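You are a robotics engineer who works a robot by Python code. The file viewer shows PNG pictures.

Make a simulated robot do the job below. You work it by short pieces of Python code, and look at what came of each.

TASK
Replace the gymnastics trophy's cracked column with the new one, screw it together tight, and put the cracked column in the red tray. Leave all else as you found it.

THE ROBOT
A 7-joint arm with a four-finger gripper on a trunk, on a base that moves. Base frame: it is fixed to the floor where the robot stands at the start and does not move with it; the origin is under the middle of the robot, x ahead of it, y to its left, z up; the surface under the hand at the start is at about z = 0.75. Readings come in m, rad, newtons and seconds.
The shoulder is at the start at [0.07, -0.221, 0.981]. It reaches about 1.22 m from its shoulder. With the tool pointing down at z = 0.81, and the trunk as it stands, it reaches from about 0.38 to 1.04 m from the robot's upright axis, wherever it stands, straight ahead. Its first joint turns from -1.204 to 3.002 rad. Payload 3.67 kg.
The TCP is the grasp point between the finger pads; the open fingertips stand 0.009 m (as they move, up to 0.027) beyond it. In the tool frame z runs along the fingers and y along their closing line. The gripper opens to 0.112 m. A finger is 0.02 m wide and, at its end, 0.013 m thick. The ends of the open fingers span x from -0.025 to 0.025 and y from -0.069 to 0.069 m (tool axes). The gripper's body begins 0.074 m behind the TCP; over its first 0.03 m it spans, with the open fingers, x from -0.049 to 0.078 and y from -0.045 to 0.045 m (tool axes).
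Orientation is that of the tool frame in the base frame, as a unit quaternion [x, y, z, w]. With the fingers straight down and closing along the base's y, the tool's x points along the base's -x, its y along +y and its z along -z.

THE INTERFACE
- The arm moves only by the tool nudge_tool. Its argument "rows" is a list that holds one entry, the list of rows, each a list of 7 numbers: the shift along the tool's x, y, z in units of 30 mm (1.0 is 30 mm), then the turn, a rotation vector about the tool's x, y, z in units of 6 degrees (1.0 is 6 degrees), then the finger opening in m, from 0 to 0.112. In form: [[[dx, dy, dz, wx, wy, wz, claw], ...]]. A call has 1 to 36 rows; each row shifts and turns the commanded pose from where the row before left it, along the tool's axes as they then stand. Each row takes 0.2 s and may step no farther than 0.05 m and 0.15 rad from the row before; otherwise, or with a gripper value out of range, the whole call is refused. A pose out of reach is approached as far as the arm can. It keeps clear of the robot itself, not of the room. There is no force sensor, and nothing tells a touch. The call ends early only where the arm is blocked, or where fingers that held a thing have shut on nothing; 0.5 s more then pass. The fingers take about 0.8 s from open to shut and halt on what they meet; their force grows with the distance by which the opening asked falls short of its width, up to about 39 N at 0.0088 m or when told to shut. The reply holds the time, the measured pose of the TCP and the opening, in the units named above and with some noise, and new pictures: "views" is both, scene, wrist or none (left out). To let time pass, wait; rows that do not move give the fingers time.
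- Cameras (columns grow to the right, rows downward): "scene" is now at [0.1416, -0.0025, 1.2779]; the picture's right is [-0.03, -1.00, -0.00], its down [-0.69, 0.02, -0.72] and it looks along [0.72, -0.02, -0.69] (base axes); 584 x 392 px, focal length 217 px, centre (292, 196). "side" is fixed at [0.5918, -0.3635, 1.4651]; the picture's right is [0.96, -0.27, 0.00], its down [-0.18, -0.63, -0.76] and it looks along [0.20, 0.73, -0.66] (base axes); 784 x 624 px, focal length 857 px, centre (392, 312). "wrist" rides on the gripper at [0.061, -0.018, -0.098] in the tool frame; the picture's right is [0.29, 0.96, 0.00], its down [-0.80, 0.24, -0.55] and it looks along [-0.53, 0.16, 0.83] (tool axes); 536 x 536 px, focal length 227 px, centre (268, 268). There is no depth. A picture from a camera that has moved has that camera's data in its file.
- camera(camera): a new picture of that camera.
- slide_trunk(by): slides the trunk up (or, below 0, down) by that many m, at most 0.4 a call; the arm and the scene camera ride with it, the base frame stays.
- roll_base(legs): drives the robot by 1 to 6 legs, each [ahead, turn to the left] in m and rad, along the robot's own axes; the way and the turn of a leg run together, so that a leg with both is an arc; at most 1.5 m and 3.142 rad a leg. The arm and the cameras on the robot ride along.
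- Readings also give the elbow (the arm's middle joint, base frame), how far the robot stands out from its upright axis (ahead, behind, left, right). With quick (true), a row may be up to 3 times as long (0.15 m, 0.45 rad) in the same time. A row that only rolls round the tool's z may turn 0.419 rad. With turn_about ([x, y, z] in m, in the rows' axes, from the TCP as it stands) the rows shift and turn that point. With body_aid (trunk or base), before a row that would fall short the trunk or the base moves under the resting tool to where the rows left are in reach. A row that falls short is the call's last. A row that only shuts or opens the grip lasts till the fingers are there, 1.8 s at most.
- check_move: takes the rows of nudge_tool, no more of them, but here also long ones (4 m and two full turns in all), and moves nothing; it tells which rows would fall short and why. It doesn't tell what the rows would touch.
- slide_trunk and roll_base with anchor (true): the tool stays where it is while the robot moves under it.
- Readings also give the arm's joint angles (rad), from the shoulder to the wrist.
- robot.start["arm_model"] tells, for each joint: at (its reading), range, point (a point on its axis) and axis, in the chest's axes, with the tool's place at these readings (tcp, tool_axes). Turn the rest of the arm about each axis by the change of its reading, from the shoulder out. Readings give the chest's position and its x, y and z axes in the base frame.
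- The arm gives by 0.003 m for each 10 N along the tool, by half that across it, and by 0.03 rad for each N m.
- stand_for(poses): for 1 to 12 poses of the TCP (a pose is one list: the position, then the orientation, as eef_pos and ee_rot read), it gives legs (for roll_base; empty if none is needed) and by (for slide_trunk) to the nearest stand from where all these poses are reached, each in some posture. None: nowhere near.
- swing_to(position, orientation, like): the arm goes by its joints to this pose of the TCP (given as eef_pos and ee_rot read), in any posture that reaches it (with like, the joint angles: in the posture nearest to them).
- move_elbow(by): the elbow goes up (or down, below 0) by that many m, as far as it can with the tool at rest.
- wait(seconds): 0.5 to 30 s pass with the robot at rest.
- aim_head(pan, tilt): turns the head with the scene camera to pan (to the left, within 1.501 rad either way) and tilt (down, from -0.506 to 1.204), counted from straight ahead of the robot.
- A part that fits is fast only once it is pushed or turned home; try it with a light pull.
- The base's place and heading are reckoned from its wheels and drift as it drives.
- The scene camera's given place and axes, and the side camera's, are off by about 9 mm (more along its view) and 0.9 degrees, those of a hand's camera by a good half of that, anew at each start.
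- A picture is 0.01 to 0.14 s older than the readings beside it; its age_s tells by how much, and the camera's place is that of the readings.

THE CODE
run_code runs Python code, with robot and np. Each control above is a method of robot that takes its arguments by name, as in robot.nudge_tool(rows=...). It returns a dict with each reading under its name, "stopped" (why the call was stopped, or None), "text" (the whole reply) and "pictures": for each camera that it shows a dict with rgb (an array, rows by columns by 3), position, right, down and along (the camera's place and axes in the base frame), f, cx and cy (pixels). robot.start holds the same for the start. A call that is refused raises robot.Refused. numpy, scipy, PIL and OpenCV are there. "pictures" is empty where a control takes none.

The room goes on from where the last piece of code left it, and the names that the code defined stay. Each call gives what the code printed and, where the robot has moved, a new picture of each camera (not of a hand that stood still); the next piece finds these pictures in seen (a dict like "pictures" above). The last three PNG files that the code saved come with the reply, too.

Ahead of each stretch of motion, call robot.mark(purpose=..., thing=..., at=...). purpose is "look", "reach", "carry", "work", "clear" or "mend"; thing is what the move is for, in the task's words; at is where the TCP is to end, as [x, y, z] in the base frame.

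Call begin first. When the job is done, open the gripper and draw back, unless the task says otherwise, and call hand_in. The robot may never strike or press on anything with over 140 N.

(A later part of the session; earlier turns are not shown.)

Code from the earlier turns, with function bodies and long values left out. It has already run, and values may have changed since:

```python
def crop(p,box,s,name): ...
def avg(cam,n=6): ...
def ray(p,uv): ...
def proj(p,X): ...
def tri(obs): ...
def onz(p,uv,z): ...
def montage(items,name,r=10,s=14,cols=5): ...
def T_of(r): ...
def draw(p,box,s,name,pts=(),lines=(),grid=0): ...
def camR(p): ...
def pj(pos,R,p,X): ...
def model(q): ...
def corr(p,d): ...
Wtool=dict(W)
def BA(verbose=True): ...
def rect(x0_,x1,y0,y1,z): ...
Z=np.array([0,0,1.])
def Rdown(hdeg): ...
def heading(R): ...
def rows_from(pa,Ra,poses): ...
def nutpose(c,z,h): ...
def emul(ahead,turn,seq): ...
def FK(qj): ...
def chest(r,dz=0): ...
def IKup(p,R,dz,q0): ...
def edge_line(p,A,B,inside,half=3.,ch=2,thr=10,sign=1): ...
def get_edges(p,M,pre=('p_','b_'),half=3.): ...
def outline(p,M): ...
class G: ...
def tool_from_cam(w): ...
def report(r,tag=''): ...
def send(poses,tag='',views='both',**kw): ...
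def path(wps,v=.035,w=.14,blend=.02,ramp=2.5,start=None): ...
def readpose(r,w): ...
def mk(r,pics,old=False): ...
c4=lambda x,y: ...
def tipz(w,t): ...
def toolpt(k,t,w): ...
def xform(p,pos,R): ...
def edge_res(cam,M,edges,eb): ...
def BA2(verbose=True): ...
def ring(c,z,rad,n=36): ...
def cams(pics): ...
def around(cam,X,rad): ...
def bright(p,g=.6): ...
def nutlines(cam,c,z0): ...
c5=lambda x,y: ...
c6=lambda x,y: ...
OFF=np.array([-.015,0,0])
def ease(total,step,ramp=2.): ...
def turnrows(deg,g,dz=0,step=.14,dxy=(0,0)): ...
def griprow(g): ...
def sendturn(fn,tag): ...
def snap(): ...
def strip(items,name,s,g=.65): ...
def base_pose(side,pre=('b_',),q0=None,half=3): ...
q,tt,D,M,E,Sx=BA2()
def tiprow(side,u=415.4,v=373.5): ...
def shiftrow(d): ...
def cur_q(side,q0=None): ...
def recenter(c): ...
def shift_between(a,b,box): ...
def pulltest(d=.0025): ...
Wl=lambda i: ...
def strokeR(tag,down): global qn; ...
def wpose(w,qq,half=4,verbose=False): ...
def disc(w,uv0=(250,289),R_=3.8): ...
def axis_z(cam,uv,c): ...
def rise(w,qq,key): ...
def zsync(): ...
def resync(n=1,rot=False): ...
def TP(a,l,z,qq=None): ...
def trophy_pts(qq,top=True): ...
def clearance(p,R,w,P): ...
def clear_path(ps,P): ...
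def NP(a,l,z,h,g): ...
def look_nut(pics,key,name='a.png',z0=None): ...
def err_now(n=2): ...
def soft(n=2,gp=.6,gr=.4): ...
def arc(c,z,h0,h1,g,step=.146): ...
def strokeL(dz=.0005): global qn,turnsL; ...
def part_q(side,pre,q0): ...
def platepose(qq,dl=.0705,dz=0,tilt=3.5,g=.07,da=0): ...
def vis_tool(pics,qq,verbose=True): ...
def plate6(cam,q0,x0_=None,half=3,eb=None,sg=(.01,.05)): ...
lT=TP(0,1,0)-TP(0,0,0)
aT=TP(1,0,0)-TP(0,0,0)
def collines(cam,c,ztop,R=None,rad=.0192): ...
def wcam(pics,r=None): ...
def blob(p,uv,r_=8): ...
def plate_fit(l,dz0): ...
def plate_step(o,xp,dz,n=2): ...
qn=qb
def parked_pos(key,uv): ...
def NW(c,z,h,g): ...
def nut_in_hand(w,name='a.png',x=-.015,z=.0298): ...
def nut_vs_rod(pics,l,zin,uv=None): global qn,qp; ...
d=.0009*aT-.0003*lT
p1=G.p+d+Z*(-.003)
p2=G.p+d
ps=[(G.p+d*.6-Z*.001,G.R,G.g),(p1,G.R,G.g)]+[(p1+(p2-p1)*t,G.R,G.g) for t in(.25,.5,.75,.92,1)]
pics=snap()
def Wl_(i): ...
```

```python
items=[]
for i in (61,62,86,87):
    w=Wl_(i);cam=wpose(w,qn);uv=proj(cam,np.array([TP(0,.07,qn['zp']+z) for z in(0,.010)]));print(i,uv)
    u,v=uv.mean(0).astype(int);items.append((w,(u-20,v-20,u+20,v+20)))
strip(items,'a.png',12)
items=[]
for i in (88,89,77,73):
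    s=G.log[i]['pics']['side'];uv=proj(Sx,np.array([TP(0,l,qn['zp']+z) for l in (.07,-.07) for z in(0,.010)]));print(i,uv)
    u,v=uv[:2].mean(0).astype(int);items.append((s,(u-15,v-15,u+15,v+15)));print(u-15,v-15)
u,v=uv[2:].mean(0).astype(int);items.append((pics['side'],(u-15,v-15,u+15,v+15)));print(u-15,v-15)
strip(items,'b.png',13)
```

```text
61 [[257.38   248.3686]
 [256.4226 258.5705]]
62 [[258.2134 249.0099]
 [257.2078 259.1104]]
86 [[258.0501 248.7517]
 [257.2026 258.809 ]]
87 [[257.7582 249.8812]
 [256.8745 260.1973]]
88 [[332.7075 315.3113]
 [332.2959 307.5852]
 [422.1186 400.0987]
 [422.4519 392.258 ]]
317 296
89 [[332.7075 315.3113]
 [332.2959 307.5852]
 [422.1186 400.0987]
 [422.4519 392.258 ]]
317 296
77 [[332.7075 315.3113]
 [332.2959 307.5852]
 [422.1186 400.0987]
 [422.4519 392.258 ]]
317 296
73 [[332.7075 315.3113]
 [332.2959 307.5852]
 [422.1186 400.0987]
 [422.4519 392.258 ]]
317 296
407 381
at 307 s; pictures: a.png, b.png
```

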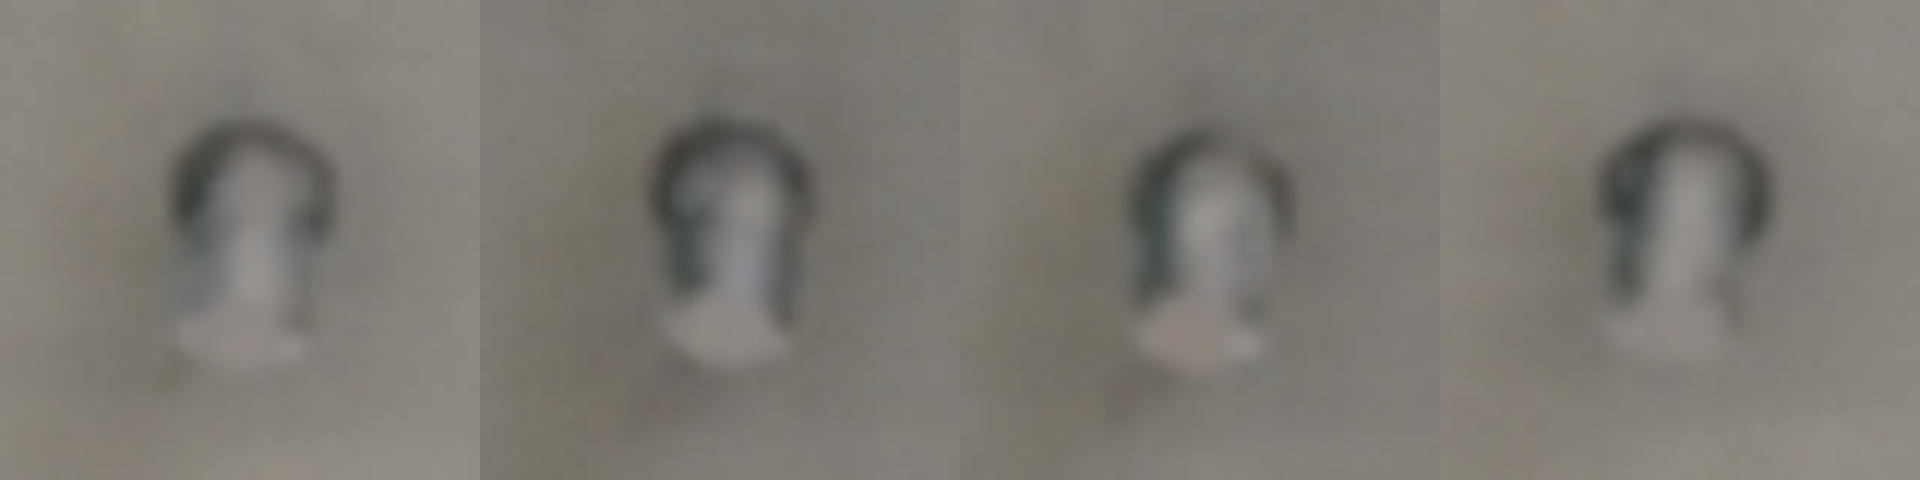

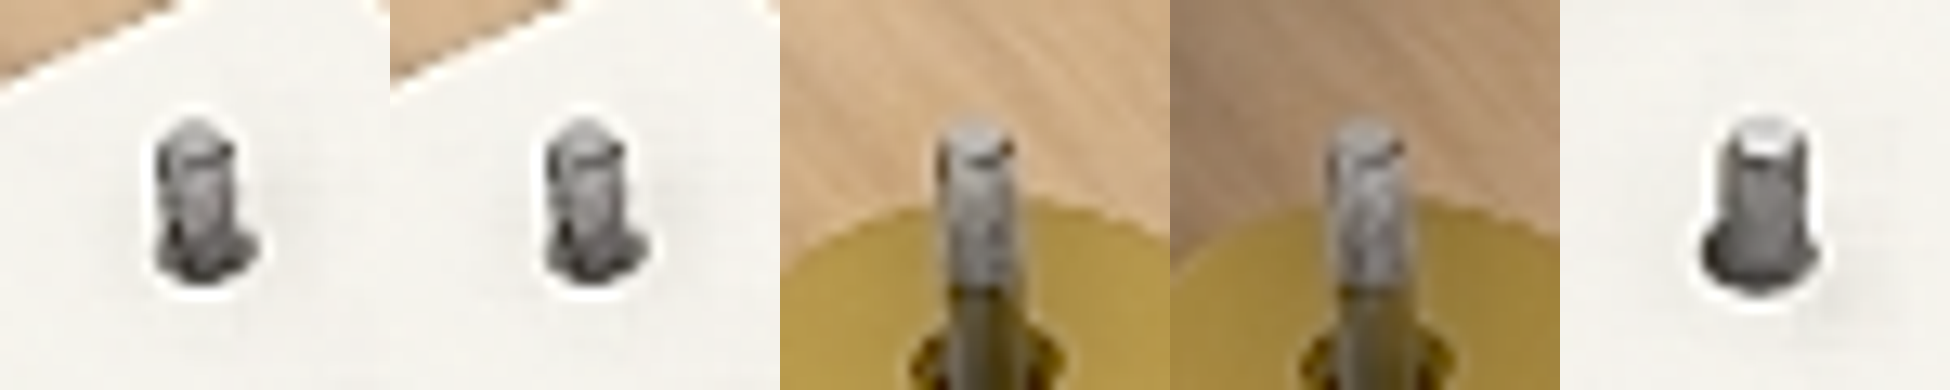

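```python
def tip_al(w,ztip,uv=None):
    cam=wpose(w,qn);uv=disc(w) if uv is None else uv;o_,d_=ray(cam,uv);P_=o_+d_*(ztip-o_[2])/d_[2];e=P_-TP(0,.07,0);return np.round([e@aT*1e3,e@lT*1e3],2)
for k,i in enumerate((41,43,45,47,49,51,53,55,57)):
    print(i,tip_al(Wl_(i),qn['ztip']+(k+1)*.000445))
for zb in (14.0,14.2,14.5): print(90,zb,tip_al(Wl_(90),qn['ztip']+zb/1e3))
print(91,tip_al(Wl_(91),qn['ztip']+.0108))
print(shift_between(Wl_(90),Wl_(91),(240,236,268,250)),'bottom edge',shift_between(Wl_(90),Wl_(91),(238,262,264,294)),'cone')
# lateral: column foot / base corner vs nut
for i in (53,57,58,90,91):
    cam=wpose(Wl_(i),qn,verbose=True)
draw(bright(wpose(Wl_(91),qn)),(0,70,330,330),5,'a.png',lines=outline(wpose(Wl_(91),qn),model(qn)))
print(proj(wpose(Wl_(91),qn),np.array([TP(0,-.07,qn['zp']+z) for z in(0,.011)])))
strip([(Wl_(91),(0,160,40,200)),(Wl_(90),(0,160,40,200))],'b.png',15)
```

```text
41 [-0.62  0.57]
43 [-0.24  0.54]
45 [-0.33  0.55]
47 [-0.46 -0.09]
49 [-0.81 -0.6 ]
51 [-0.49 -0.99]
53 [-0.67 -0.12]
55 [-0.54  0.44]
57 [-0.51  0.43]
90 14.0 [-0.98  1.54]
90 14.2 [-1.09  1.54]
90 14.5 [-1.38  1.45]
91 [3.54 0.79]
[0.67 0.42] bottom edge [-0.81  2.35] cone
5 [-1.3  0.7 -0.9  0.2  0.4 -1.2  0.9 -0.2  0.1  3.6  0.1  0.7  0.3 -0.7  0.2  4.7]
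5 [-0.  -0.  -1.3  0.4  4.9 -1.3 -0.3  0.8 -0.1  3.3  0.1  0.1  0.3 -0.6  0.5 -0. ]
5 [-0.2 -0.3 -1.   0.1  1.6 -4.2 -0.4  1.  -0.3  2.1  0.2 -0.1  0.1  0.7  1.2 -0.5]
5 [-0.2 -0.5 -0.4 -0.5  3.6 -0.3 -0.1  0.6 -0.1  2.8  0.3 -0.   0.2  1.   0.7 -2.1]
5 [-0.5 -0.4 -1.2 -0.4  1.4 -0.7 -0.1  1.   0.1  2.3  0.1 -0.1 -0.2  1.   1.2 -2.1]
[[ 15.7574 175.9889]
 [ -3.4767 180.6724]]
at 307 s; pictures: a.png, b.png
```

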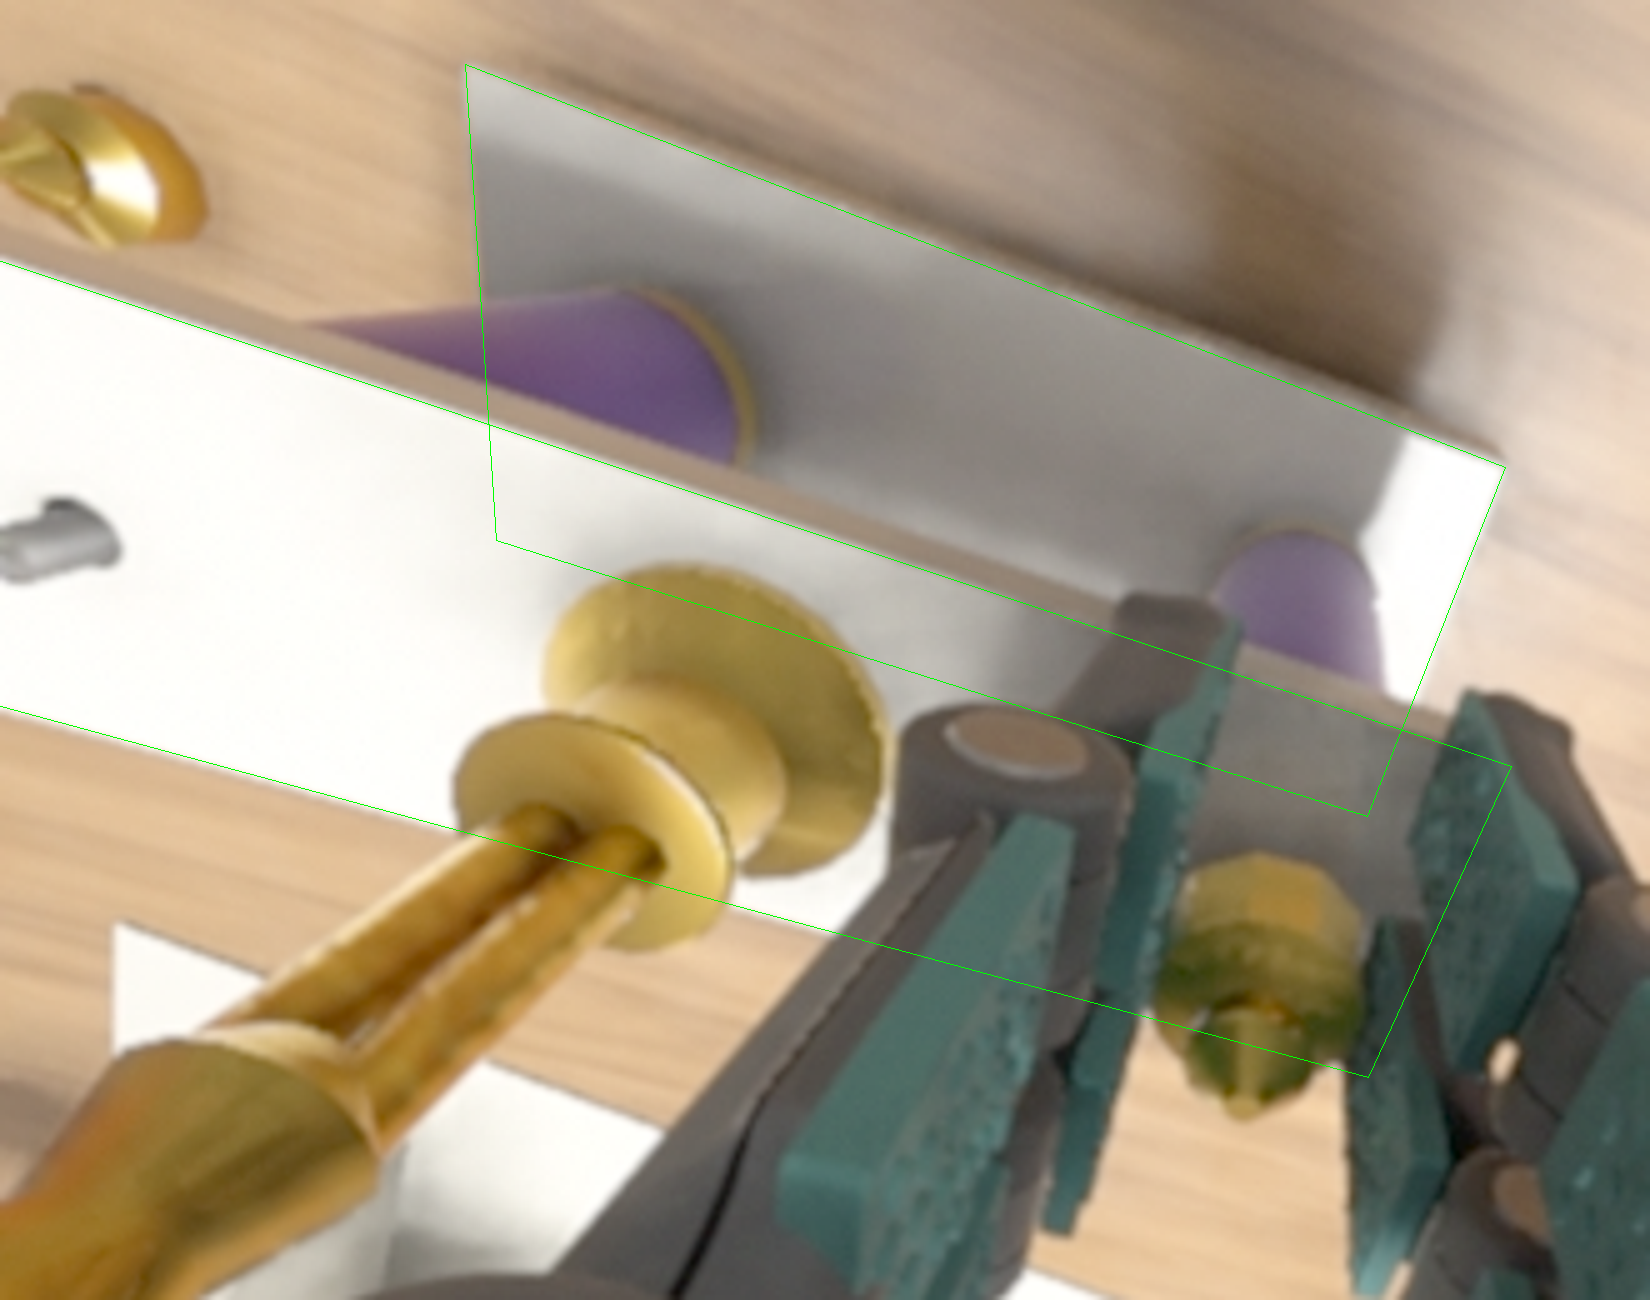

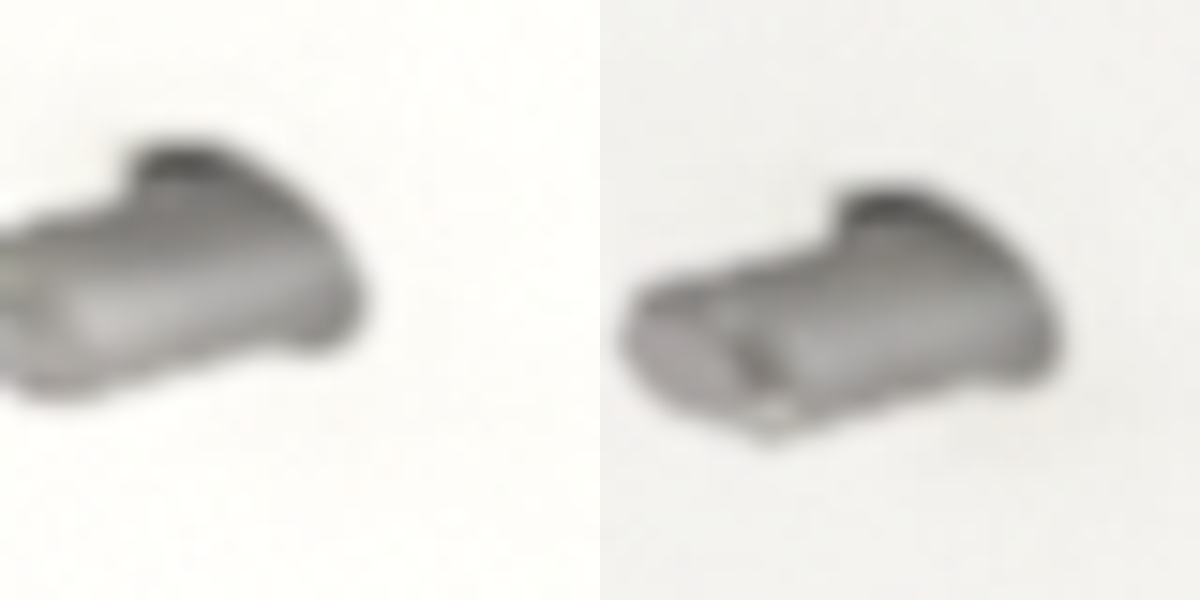

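```python
d=-.0006*aT-.0008*lT
p0=G.p.copy();p2=p0+d;p2[2]=.9515
robot.mark(purpose='mend',thing='second nut',at=[float(v) for v in p2])
ps=[(p0+Z*.003,G.R,G.g),(p0+Z*.007+d*.2,G.R,G.g),(p0+Z*.0095+d*.6,G.R,G.g),(p2,G.R,G.g)]
send(ps,'easeL');pics=snap()
def bore(pics,l,nb):
    pt,Rt,cam=vis_tool(pics,qn,False);pa,Ra=readpose(G.r,pics['wrist'])
    for nm,p,R in(('vis',pt,Rt),('read',pa,Ra)):
        e=p+R.apply(nb)-TP(0,l,qn['zp']);print(nm,'bore a,l,z',np.round(np.array([e@aT,e@lT,e[2]])*1e3,2))
    print('disc',disc(pics['wrist']))
nb=np.array([-.0138,-.0002,.0297]);bore(pics,.07,nb)
strip([(Wl_(i),(205,180,315,310)) for i in (90,91,92)],'a.png',6)
```

```text
easeL[92] t=307.7 cmd [0.6936 0.2446 0.9515] h203.0 | eef-cmd mm [-0.9 -1.   0.4] rot mrad [5.9 1.2 5.5] | w 0.0257
    cam-cmd mm [-0.4  1.2  1.5] rot [ 4.6 -1.   4.8] J [2.564, 0.337, 0.559, 2.114, -0.798, -0.82, 1.049] stopped None
visual-cmd [-0.6083  1.4151  1.284 ] [ 2.6182 -1.0392 10.5132]
vis bore a,l,z [-0.95  0.28 14.34]
read bore a,l,z [-1.47 -0.89 14.02]
disc [249.  291.4]
at 308 s; pictures: scene, wrist, side, a.png
```

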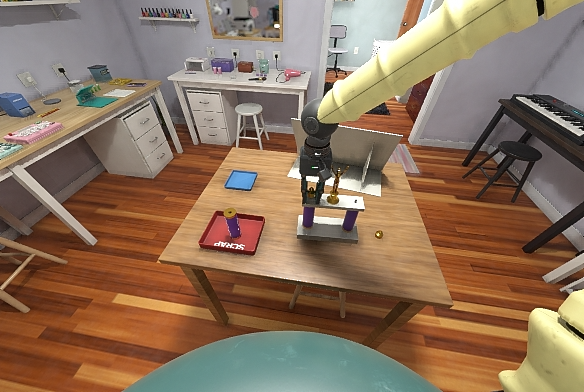

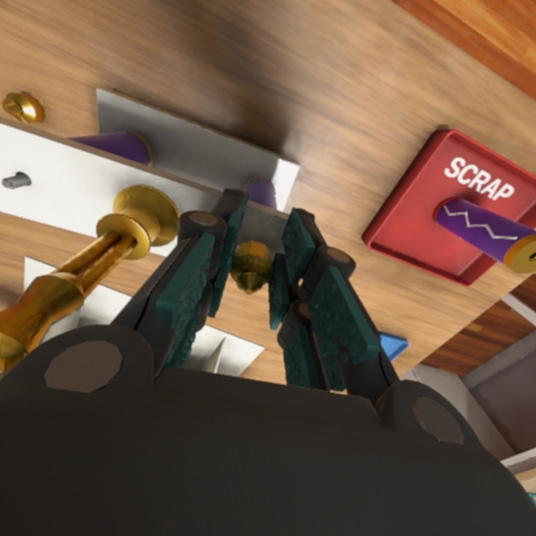

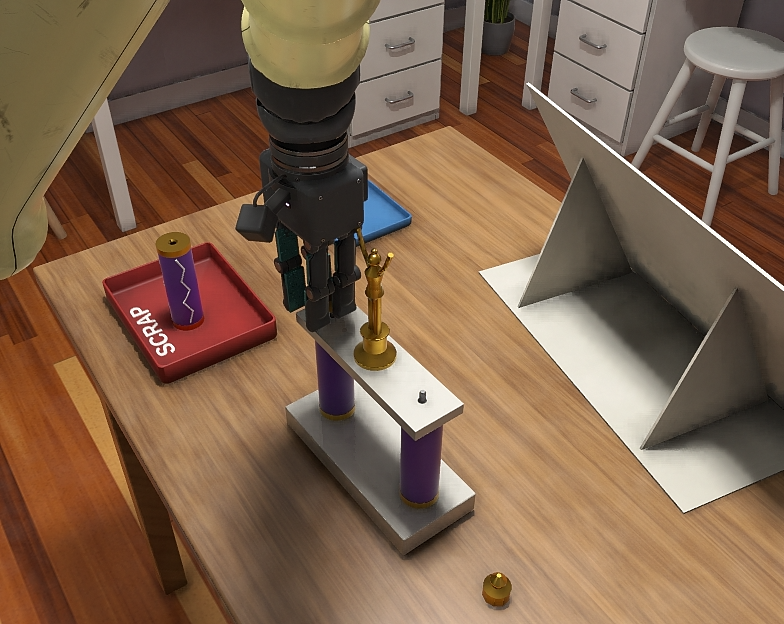

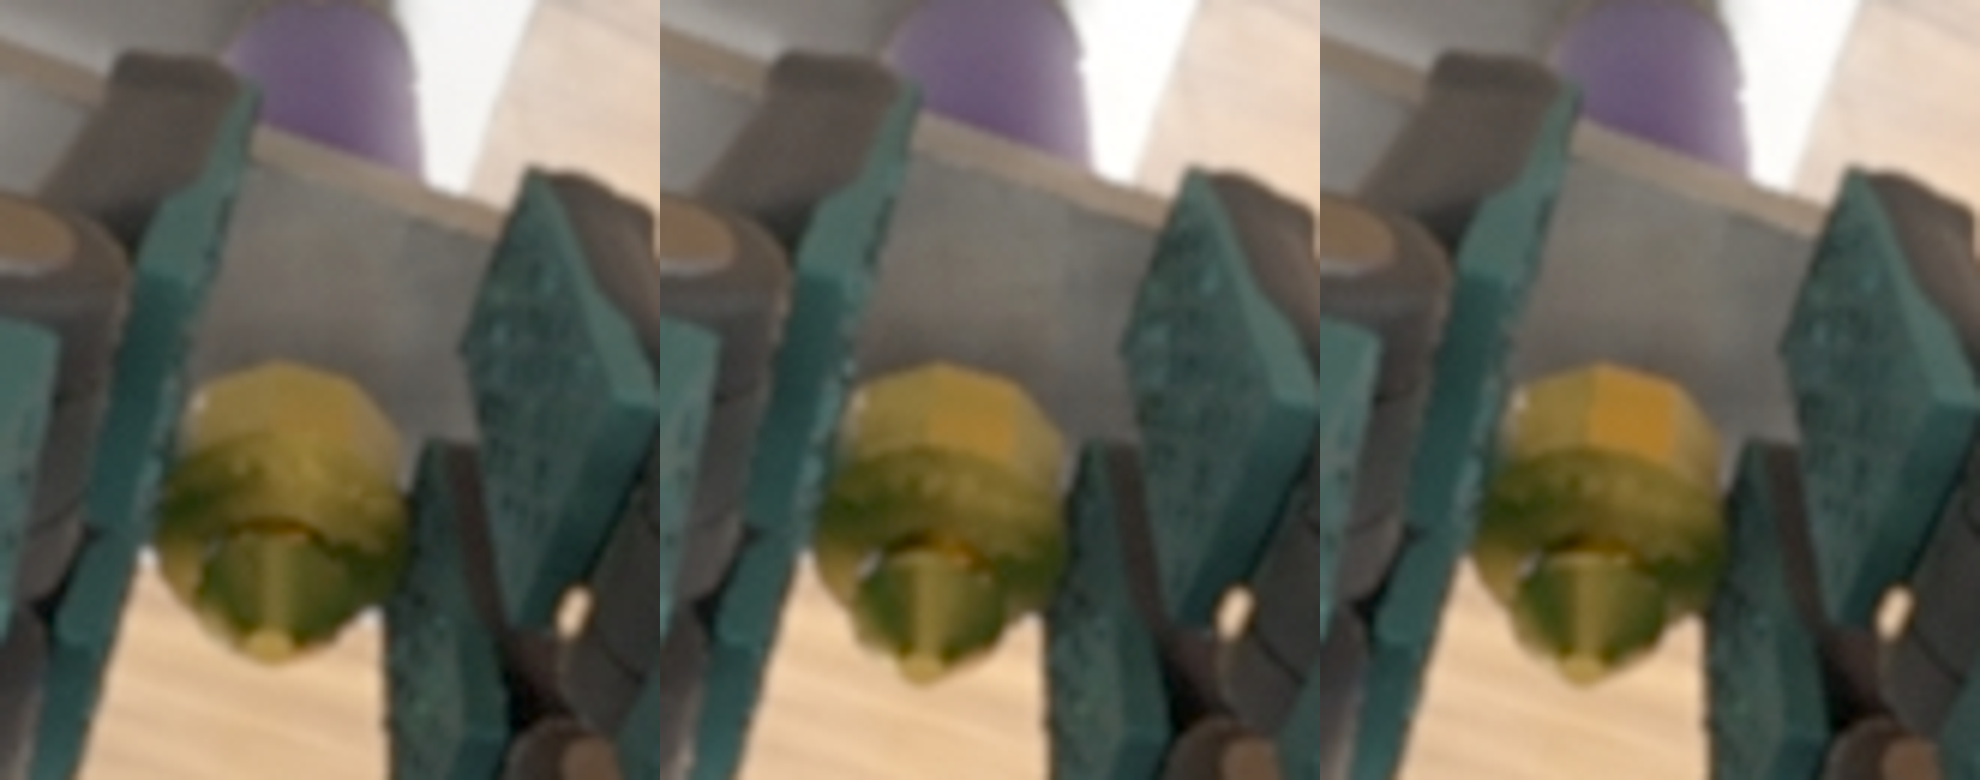

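```python
p0=G.p.copy();robot.mark(purpose='carry',thing='second nut',at=[float(p0[0]),float(p0[1]),.9415])
send([(p0-Z*z,G.R,G.g) for z in(.001,.0025,.004,.0055)],'enterL');pics=snap();bore(pics,.07,nb)
strip([(Wl_(i),(205,180,315,310)) for i in (91,92,93)],'a.png',6)
```

```text
enterL[93] t=308.9 cmd [0.6936 0.2446 0.946 ] h203.0 | eef-cmd mm [-1.6  0.2  0.5] rot mrad [5.9 1.2 5.5] | w 0.0257
    cam-cmd mm [-0.6  0.6  1.8] rot [ 4.3 -1.1  3.3] J [2.557, 0.333, 0.555, 2.114, -0.801, -0.808, 1.051] stopped None
visual-cmd [-0.4381  2.078   1.1386] [ 2.1526 -1.6619  9.4917]
vis bore a,l,z [-0.54  0.81  8.7 ]
read bore a,l,z [-1.79 -0.45  8.72]
disc [249.  291.4]
at 309 s; pictures: scene, wrist, side, a.png
```

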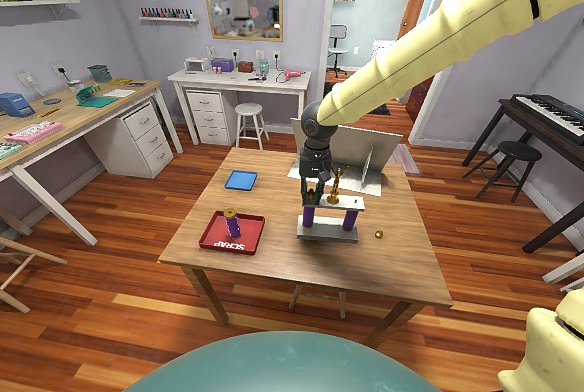

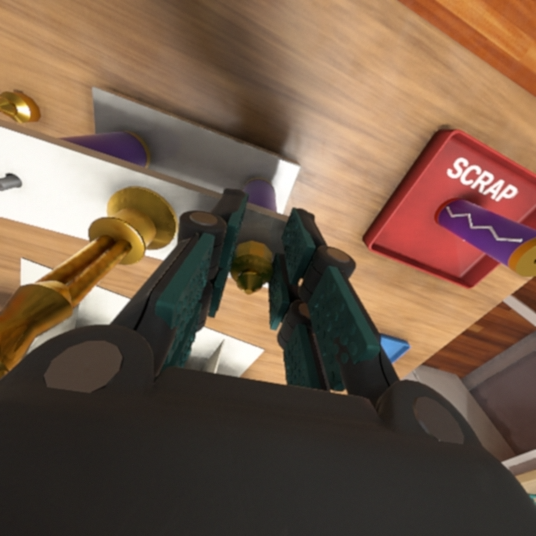

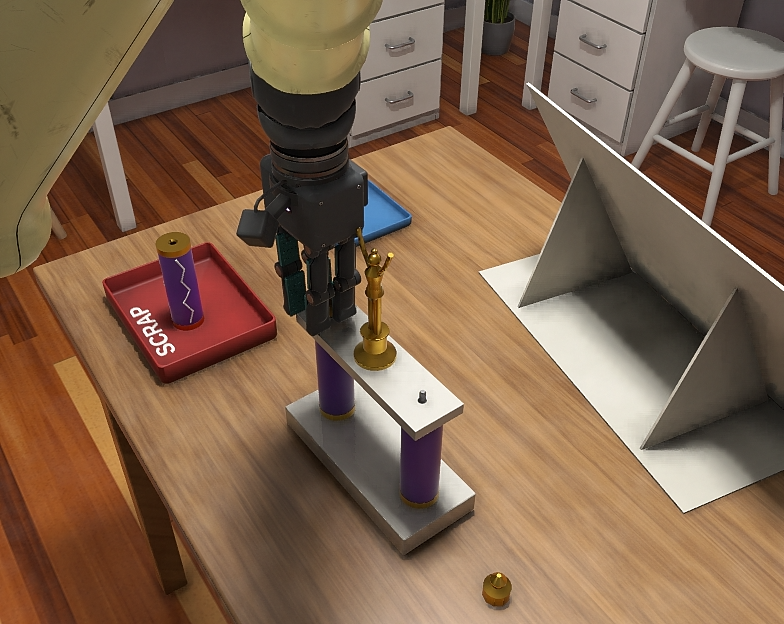

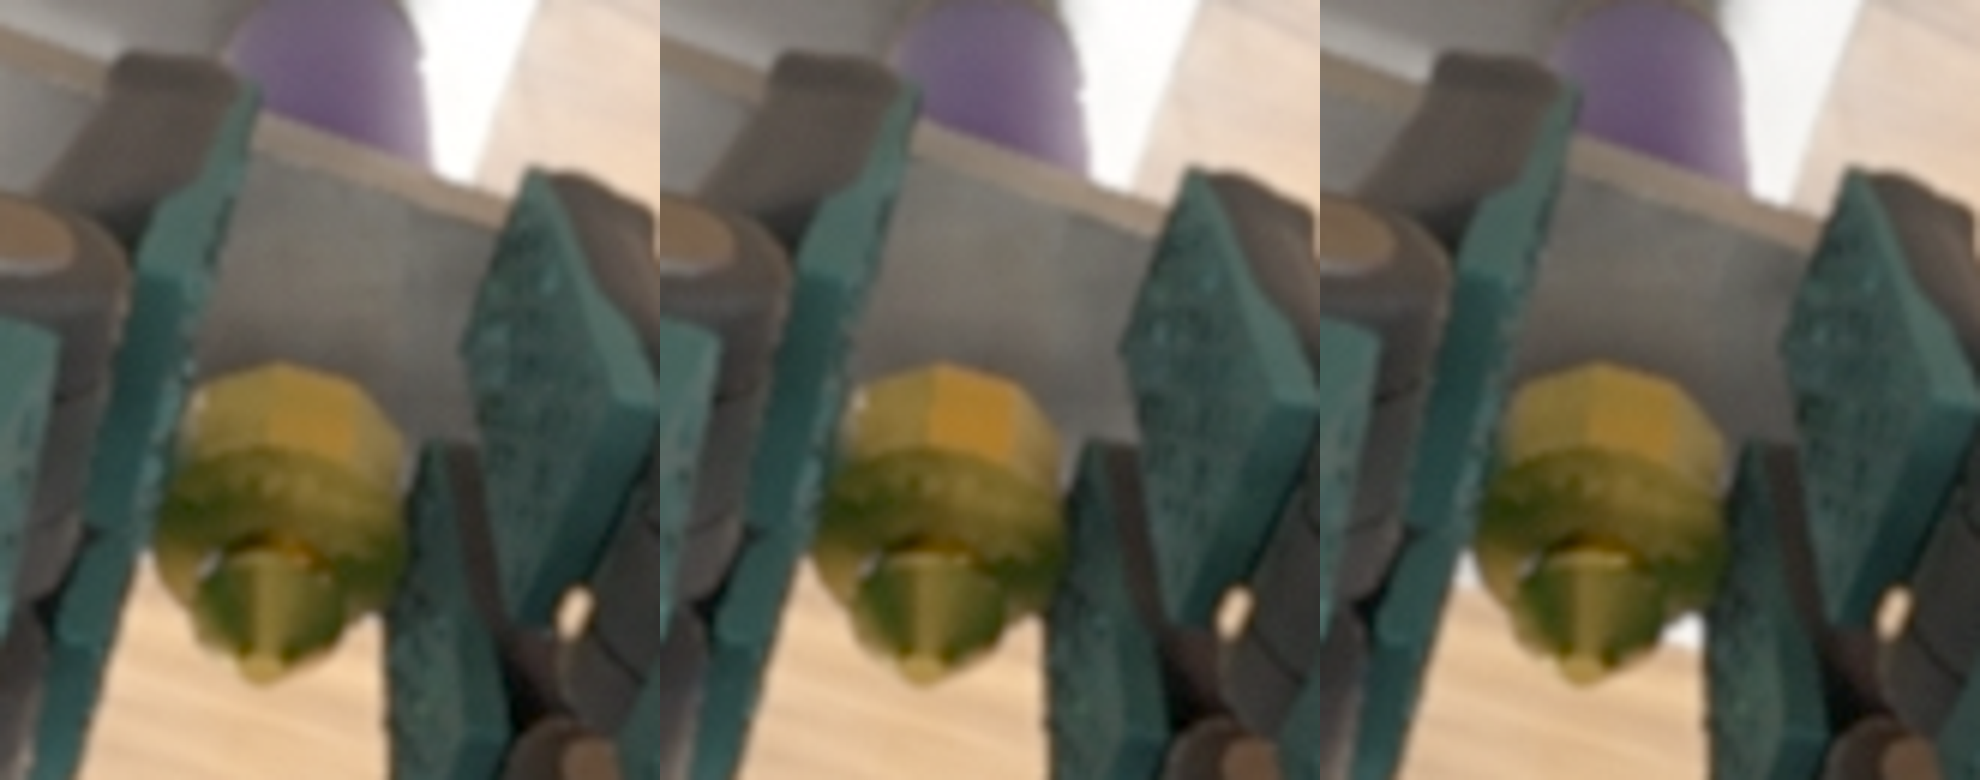

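```python
p0=G.p.copy();d=-.0006*aT-.0003*lT-Z*.0054
send([(p0+d*t,G.R,G.g) for t in(.2,.5,.8,1)],'downL');pics=snap();bore(pics,.07,nb)
strip([(Wl_(i),(205,180,315,310)) for i in (90,93,94)],'a.png',6)
```

```text
downL[94] t=310.0 cmd [0.6932 0.2441 0.9406] h203.0 | eef-cmd mm [-0.5  1.2  2.4] rot mrad [ 8.6 -2.3  7.5] | w 0.0257
    cam-cmd mm [0.3 1.5 3.3] rot [ 7.6 -2.4  7.2] J [2.553, 0.335, 0.555, 2.119, -0.812, -0.803, 1.058] stopped None
visual-cmd [-0.7219  1.8001  3.0985] [ 6.0728 -0.8543 13.1058]
vis bore a,l,z [-1.49  0.52  5.27]
read bore a,l,z [-0.99 -0.14  5.07]
disc [248.8 291.4]
at 310 s; pictures: scene, wrist, side, a.png
```

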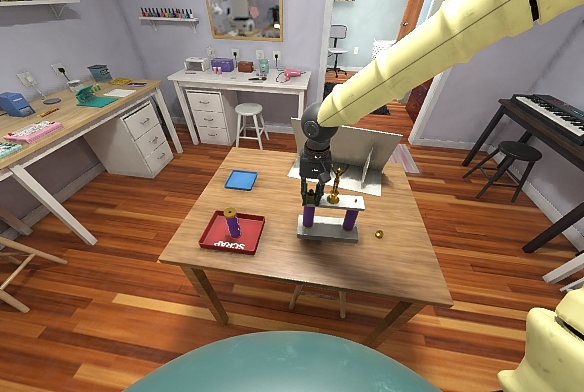

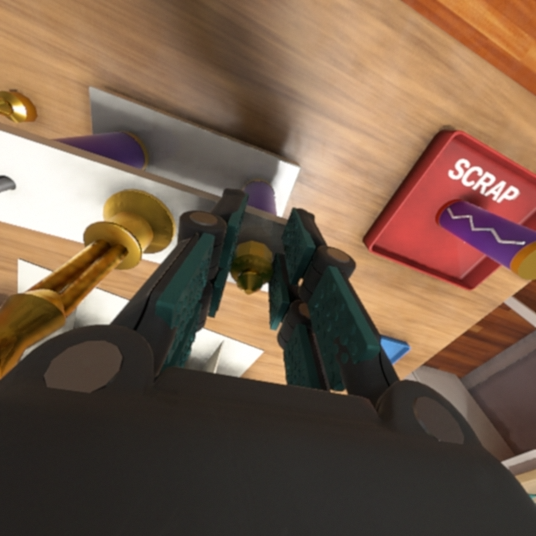

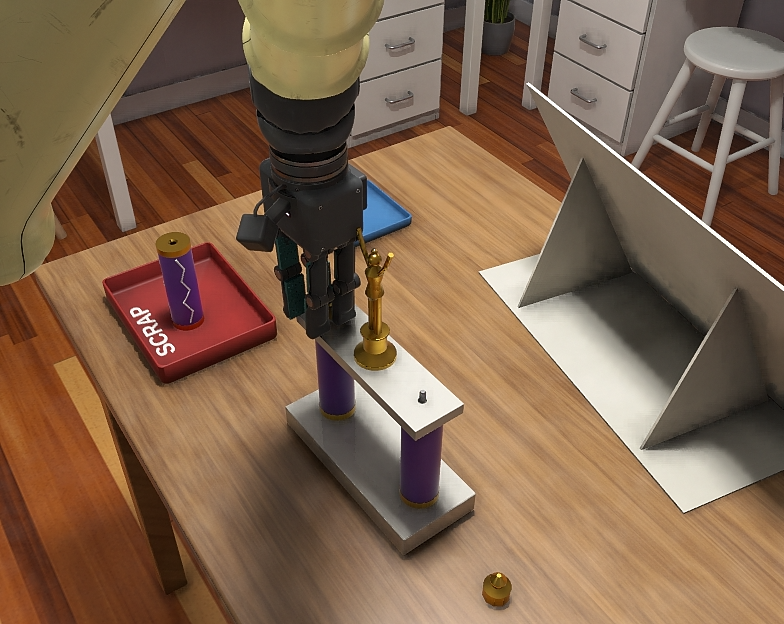

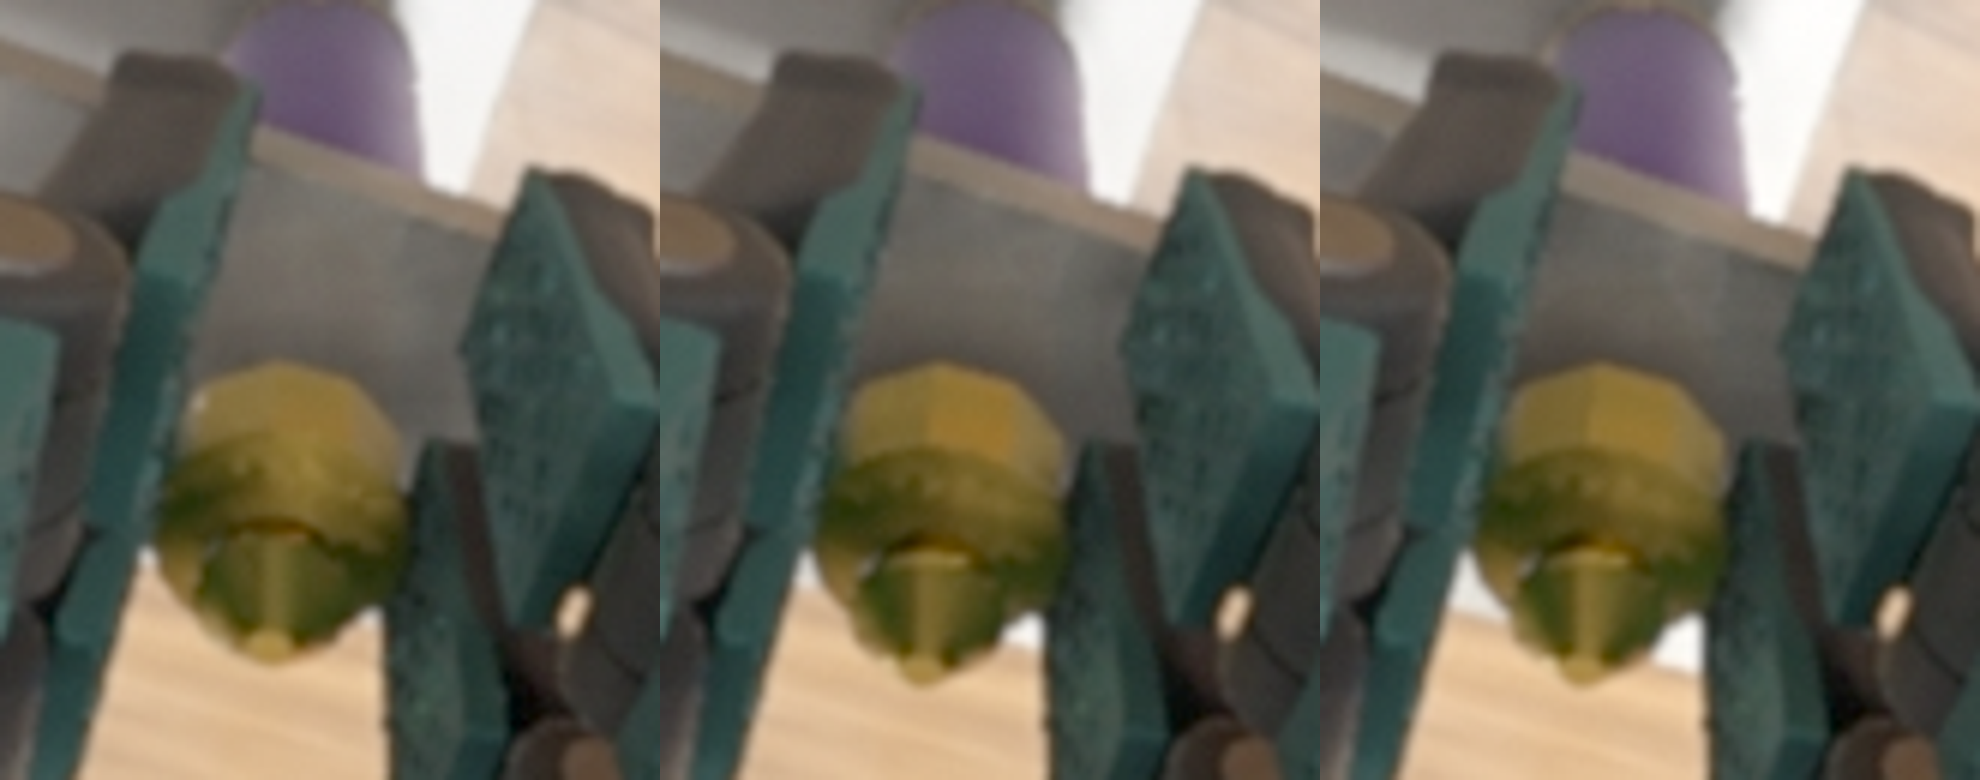

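```python
p0=G.p.copy();p1=p0+Z*.0008
robot.mark(purpose='mend',thing='second nut',at=[float(v) for v in p1])
send([(p1,G.R,.016),(p1,G.R,.031)],'settleL');pics=snap();bore(pics,.07,OFF+np.array([0,0,.0297]));print(rise(pics['wrist'],qn,'tipL'))
strip([(Wl_(i),(205,180,315,310)) for i in (57,94,95)],'a.png',6)
```

```text
settleL[95] t=311.0 cmd [0.6932 0.2441 0.9414] h203.0 | eef-cmd mm [-0.1 -1.5  1.1] rot mrad [ 4.3 -1.2  5.5] | w 0.0313
    cam-cmd mm [ 1.5 -0.3  1.6] rot [ 3.2 -2.8  4.9] J [2.555, 0.333, 0.553, 2.119, -0.81, -0.805, 1.058] stopped None
visual-cmd [0.0834 0.5503 1.3531] [ 3.2834 -1.8341 10.2587]
vis bore a,l,z [-0.   -0.82  4.33]
read bore a,l,z [ 0.09 -2.46  4.31]
disc [254. 289.]
(np.float64(3.9876935935405196), array([254., 289.]))
at 311 s; pictures: scene, wrist, side, a.png
```

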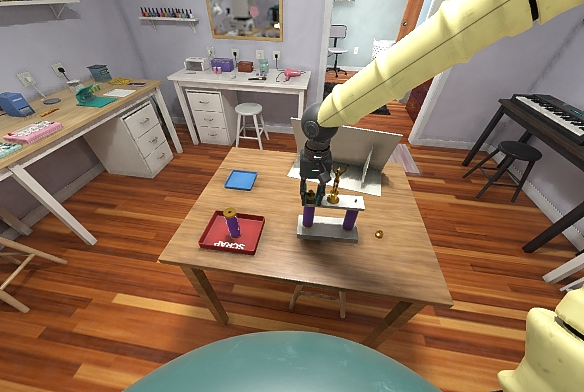

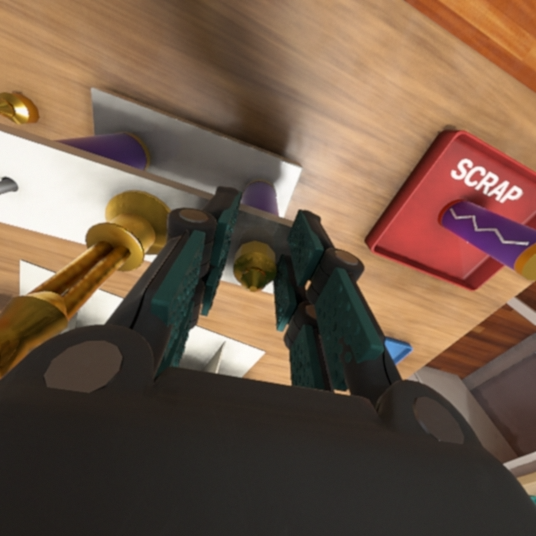

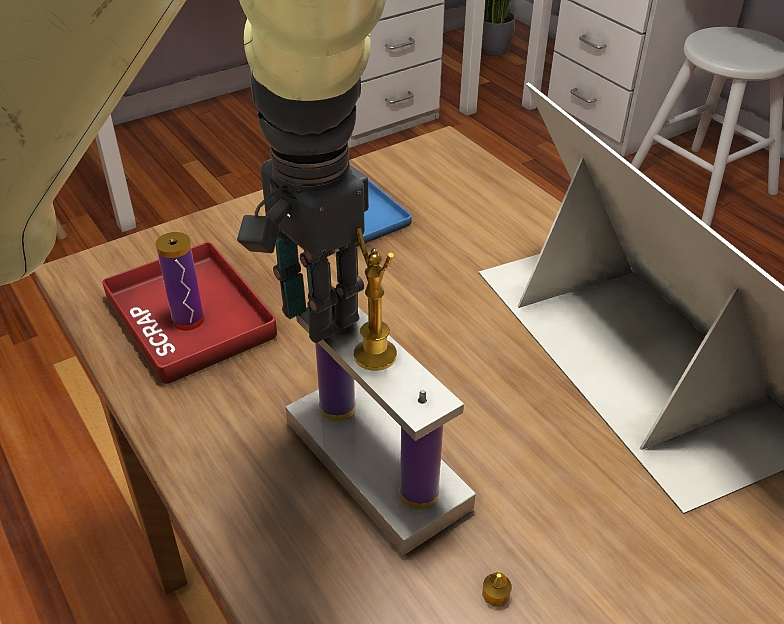

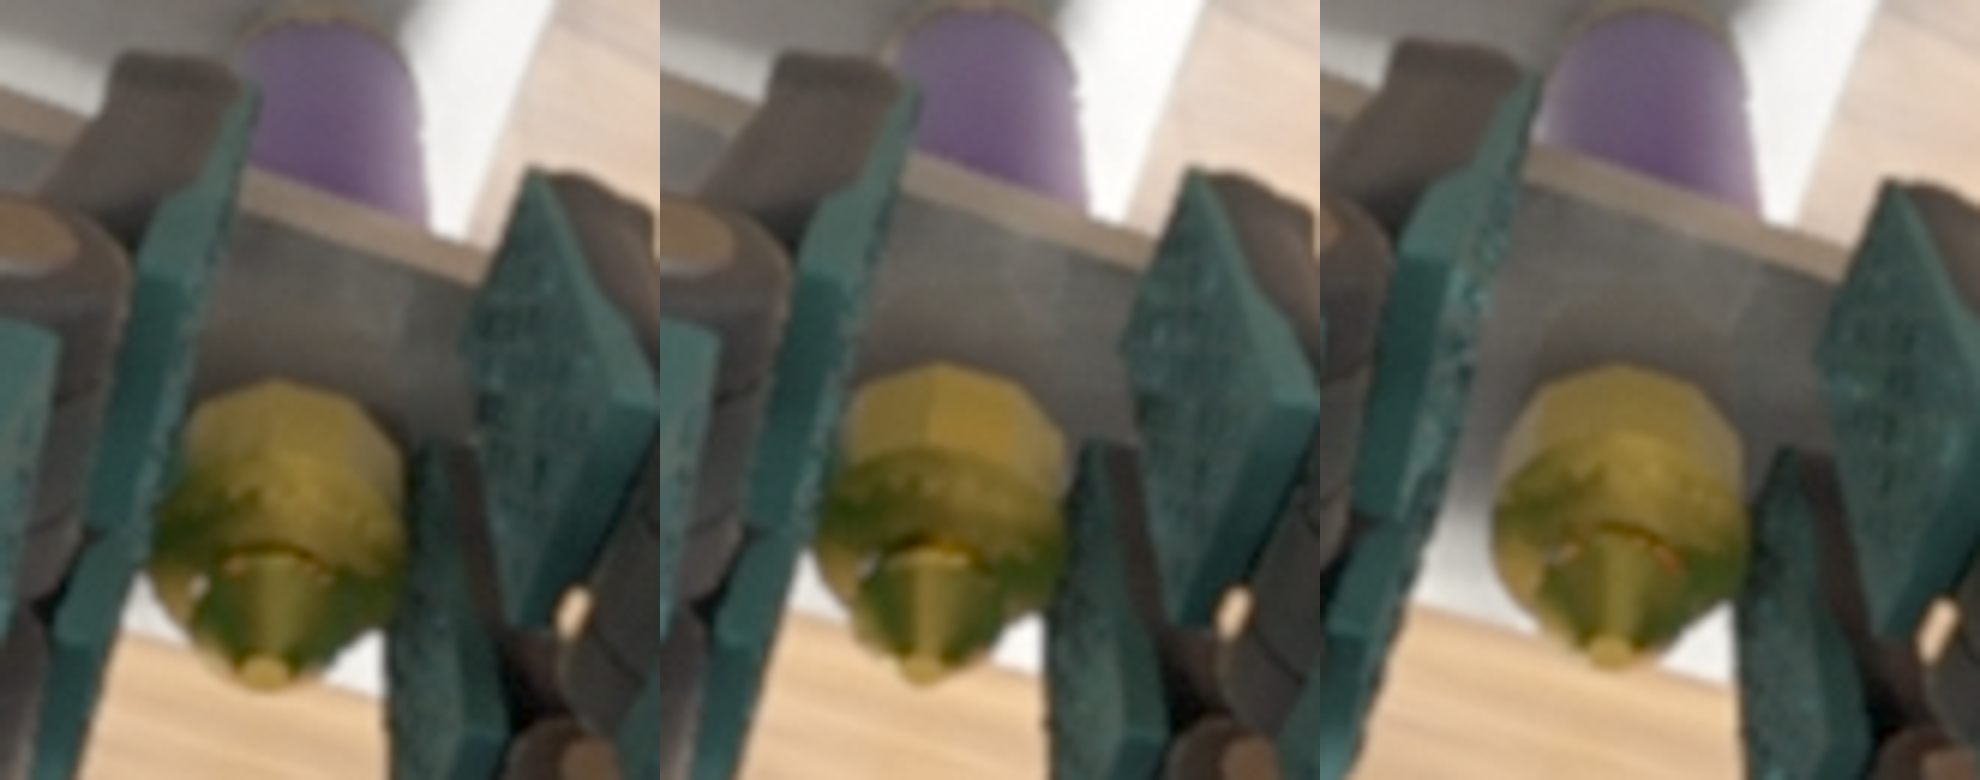

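```python
d=-.0006*aT+.0012*lT
robot.mark(purpose='work',thing='second nut',at=[float(v) for v in NP(0,.07,.9385,42,0)[0]])
def first():
    G.g=.028;return shiftrow(d)+griprow(.016)+turnrows(-161,.016,-.001,.146)
sendturn(first,'cwL');pics=snap()
def status(pics,key):
    global qn
    try: qn=part_q(pics['side'],'b_',qn)
    except Exception as ex: print('side hidden')
    l=.07 if key=='tipL' else -.07
    bore(pics,l,OFF+np.array([0,0,.0297]));print('rise',rise(pics['wrist'],qn,key)[0])
status(pics,'tipL')
strip([(Wl_(i),(205,180,315,310)) for i in (40,56,-1)],'a.png',6)
```

```text
cwL[96] t=316.5 cmd [0.7171 0.2609 0.9404] h42.0 | eef-cmd mm [-0.4  0.4  1.3] rot mrad [ 5.9 -4.2  1.6] | w 0.0257
    cam-cmd mm [0.8 1.4 1.5] rot [ 8.8 -1.9  0.5] J [2.71, -0.223, 0.134, 2.047, 0.246, -0.641, 2.927] stopped None
b_ shift [ 5.03 -2.93 19.7 ] 4 0.23
visual-cmd [1.5367 0.4074 1.595 ] [ 8.194  -1.2377  0.899 ]
vis bore a,l,z [ 0.71 -0.26  3.43]
read bore a,l,z [-0.32  0.65  3.2 ]
disc [250.2 289.4]
rise 3.7618788919995922
at 316 s; pictures: scene, wrist, side, a.png
```

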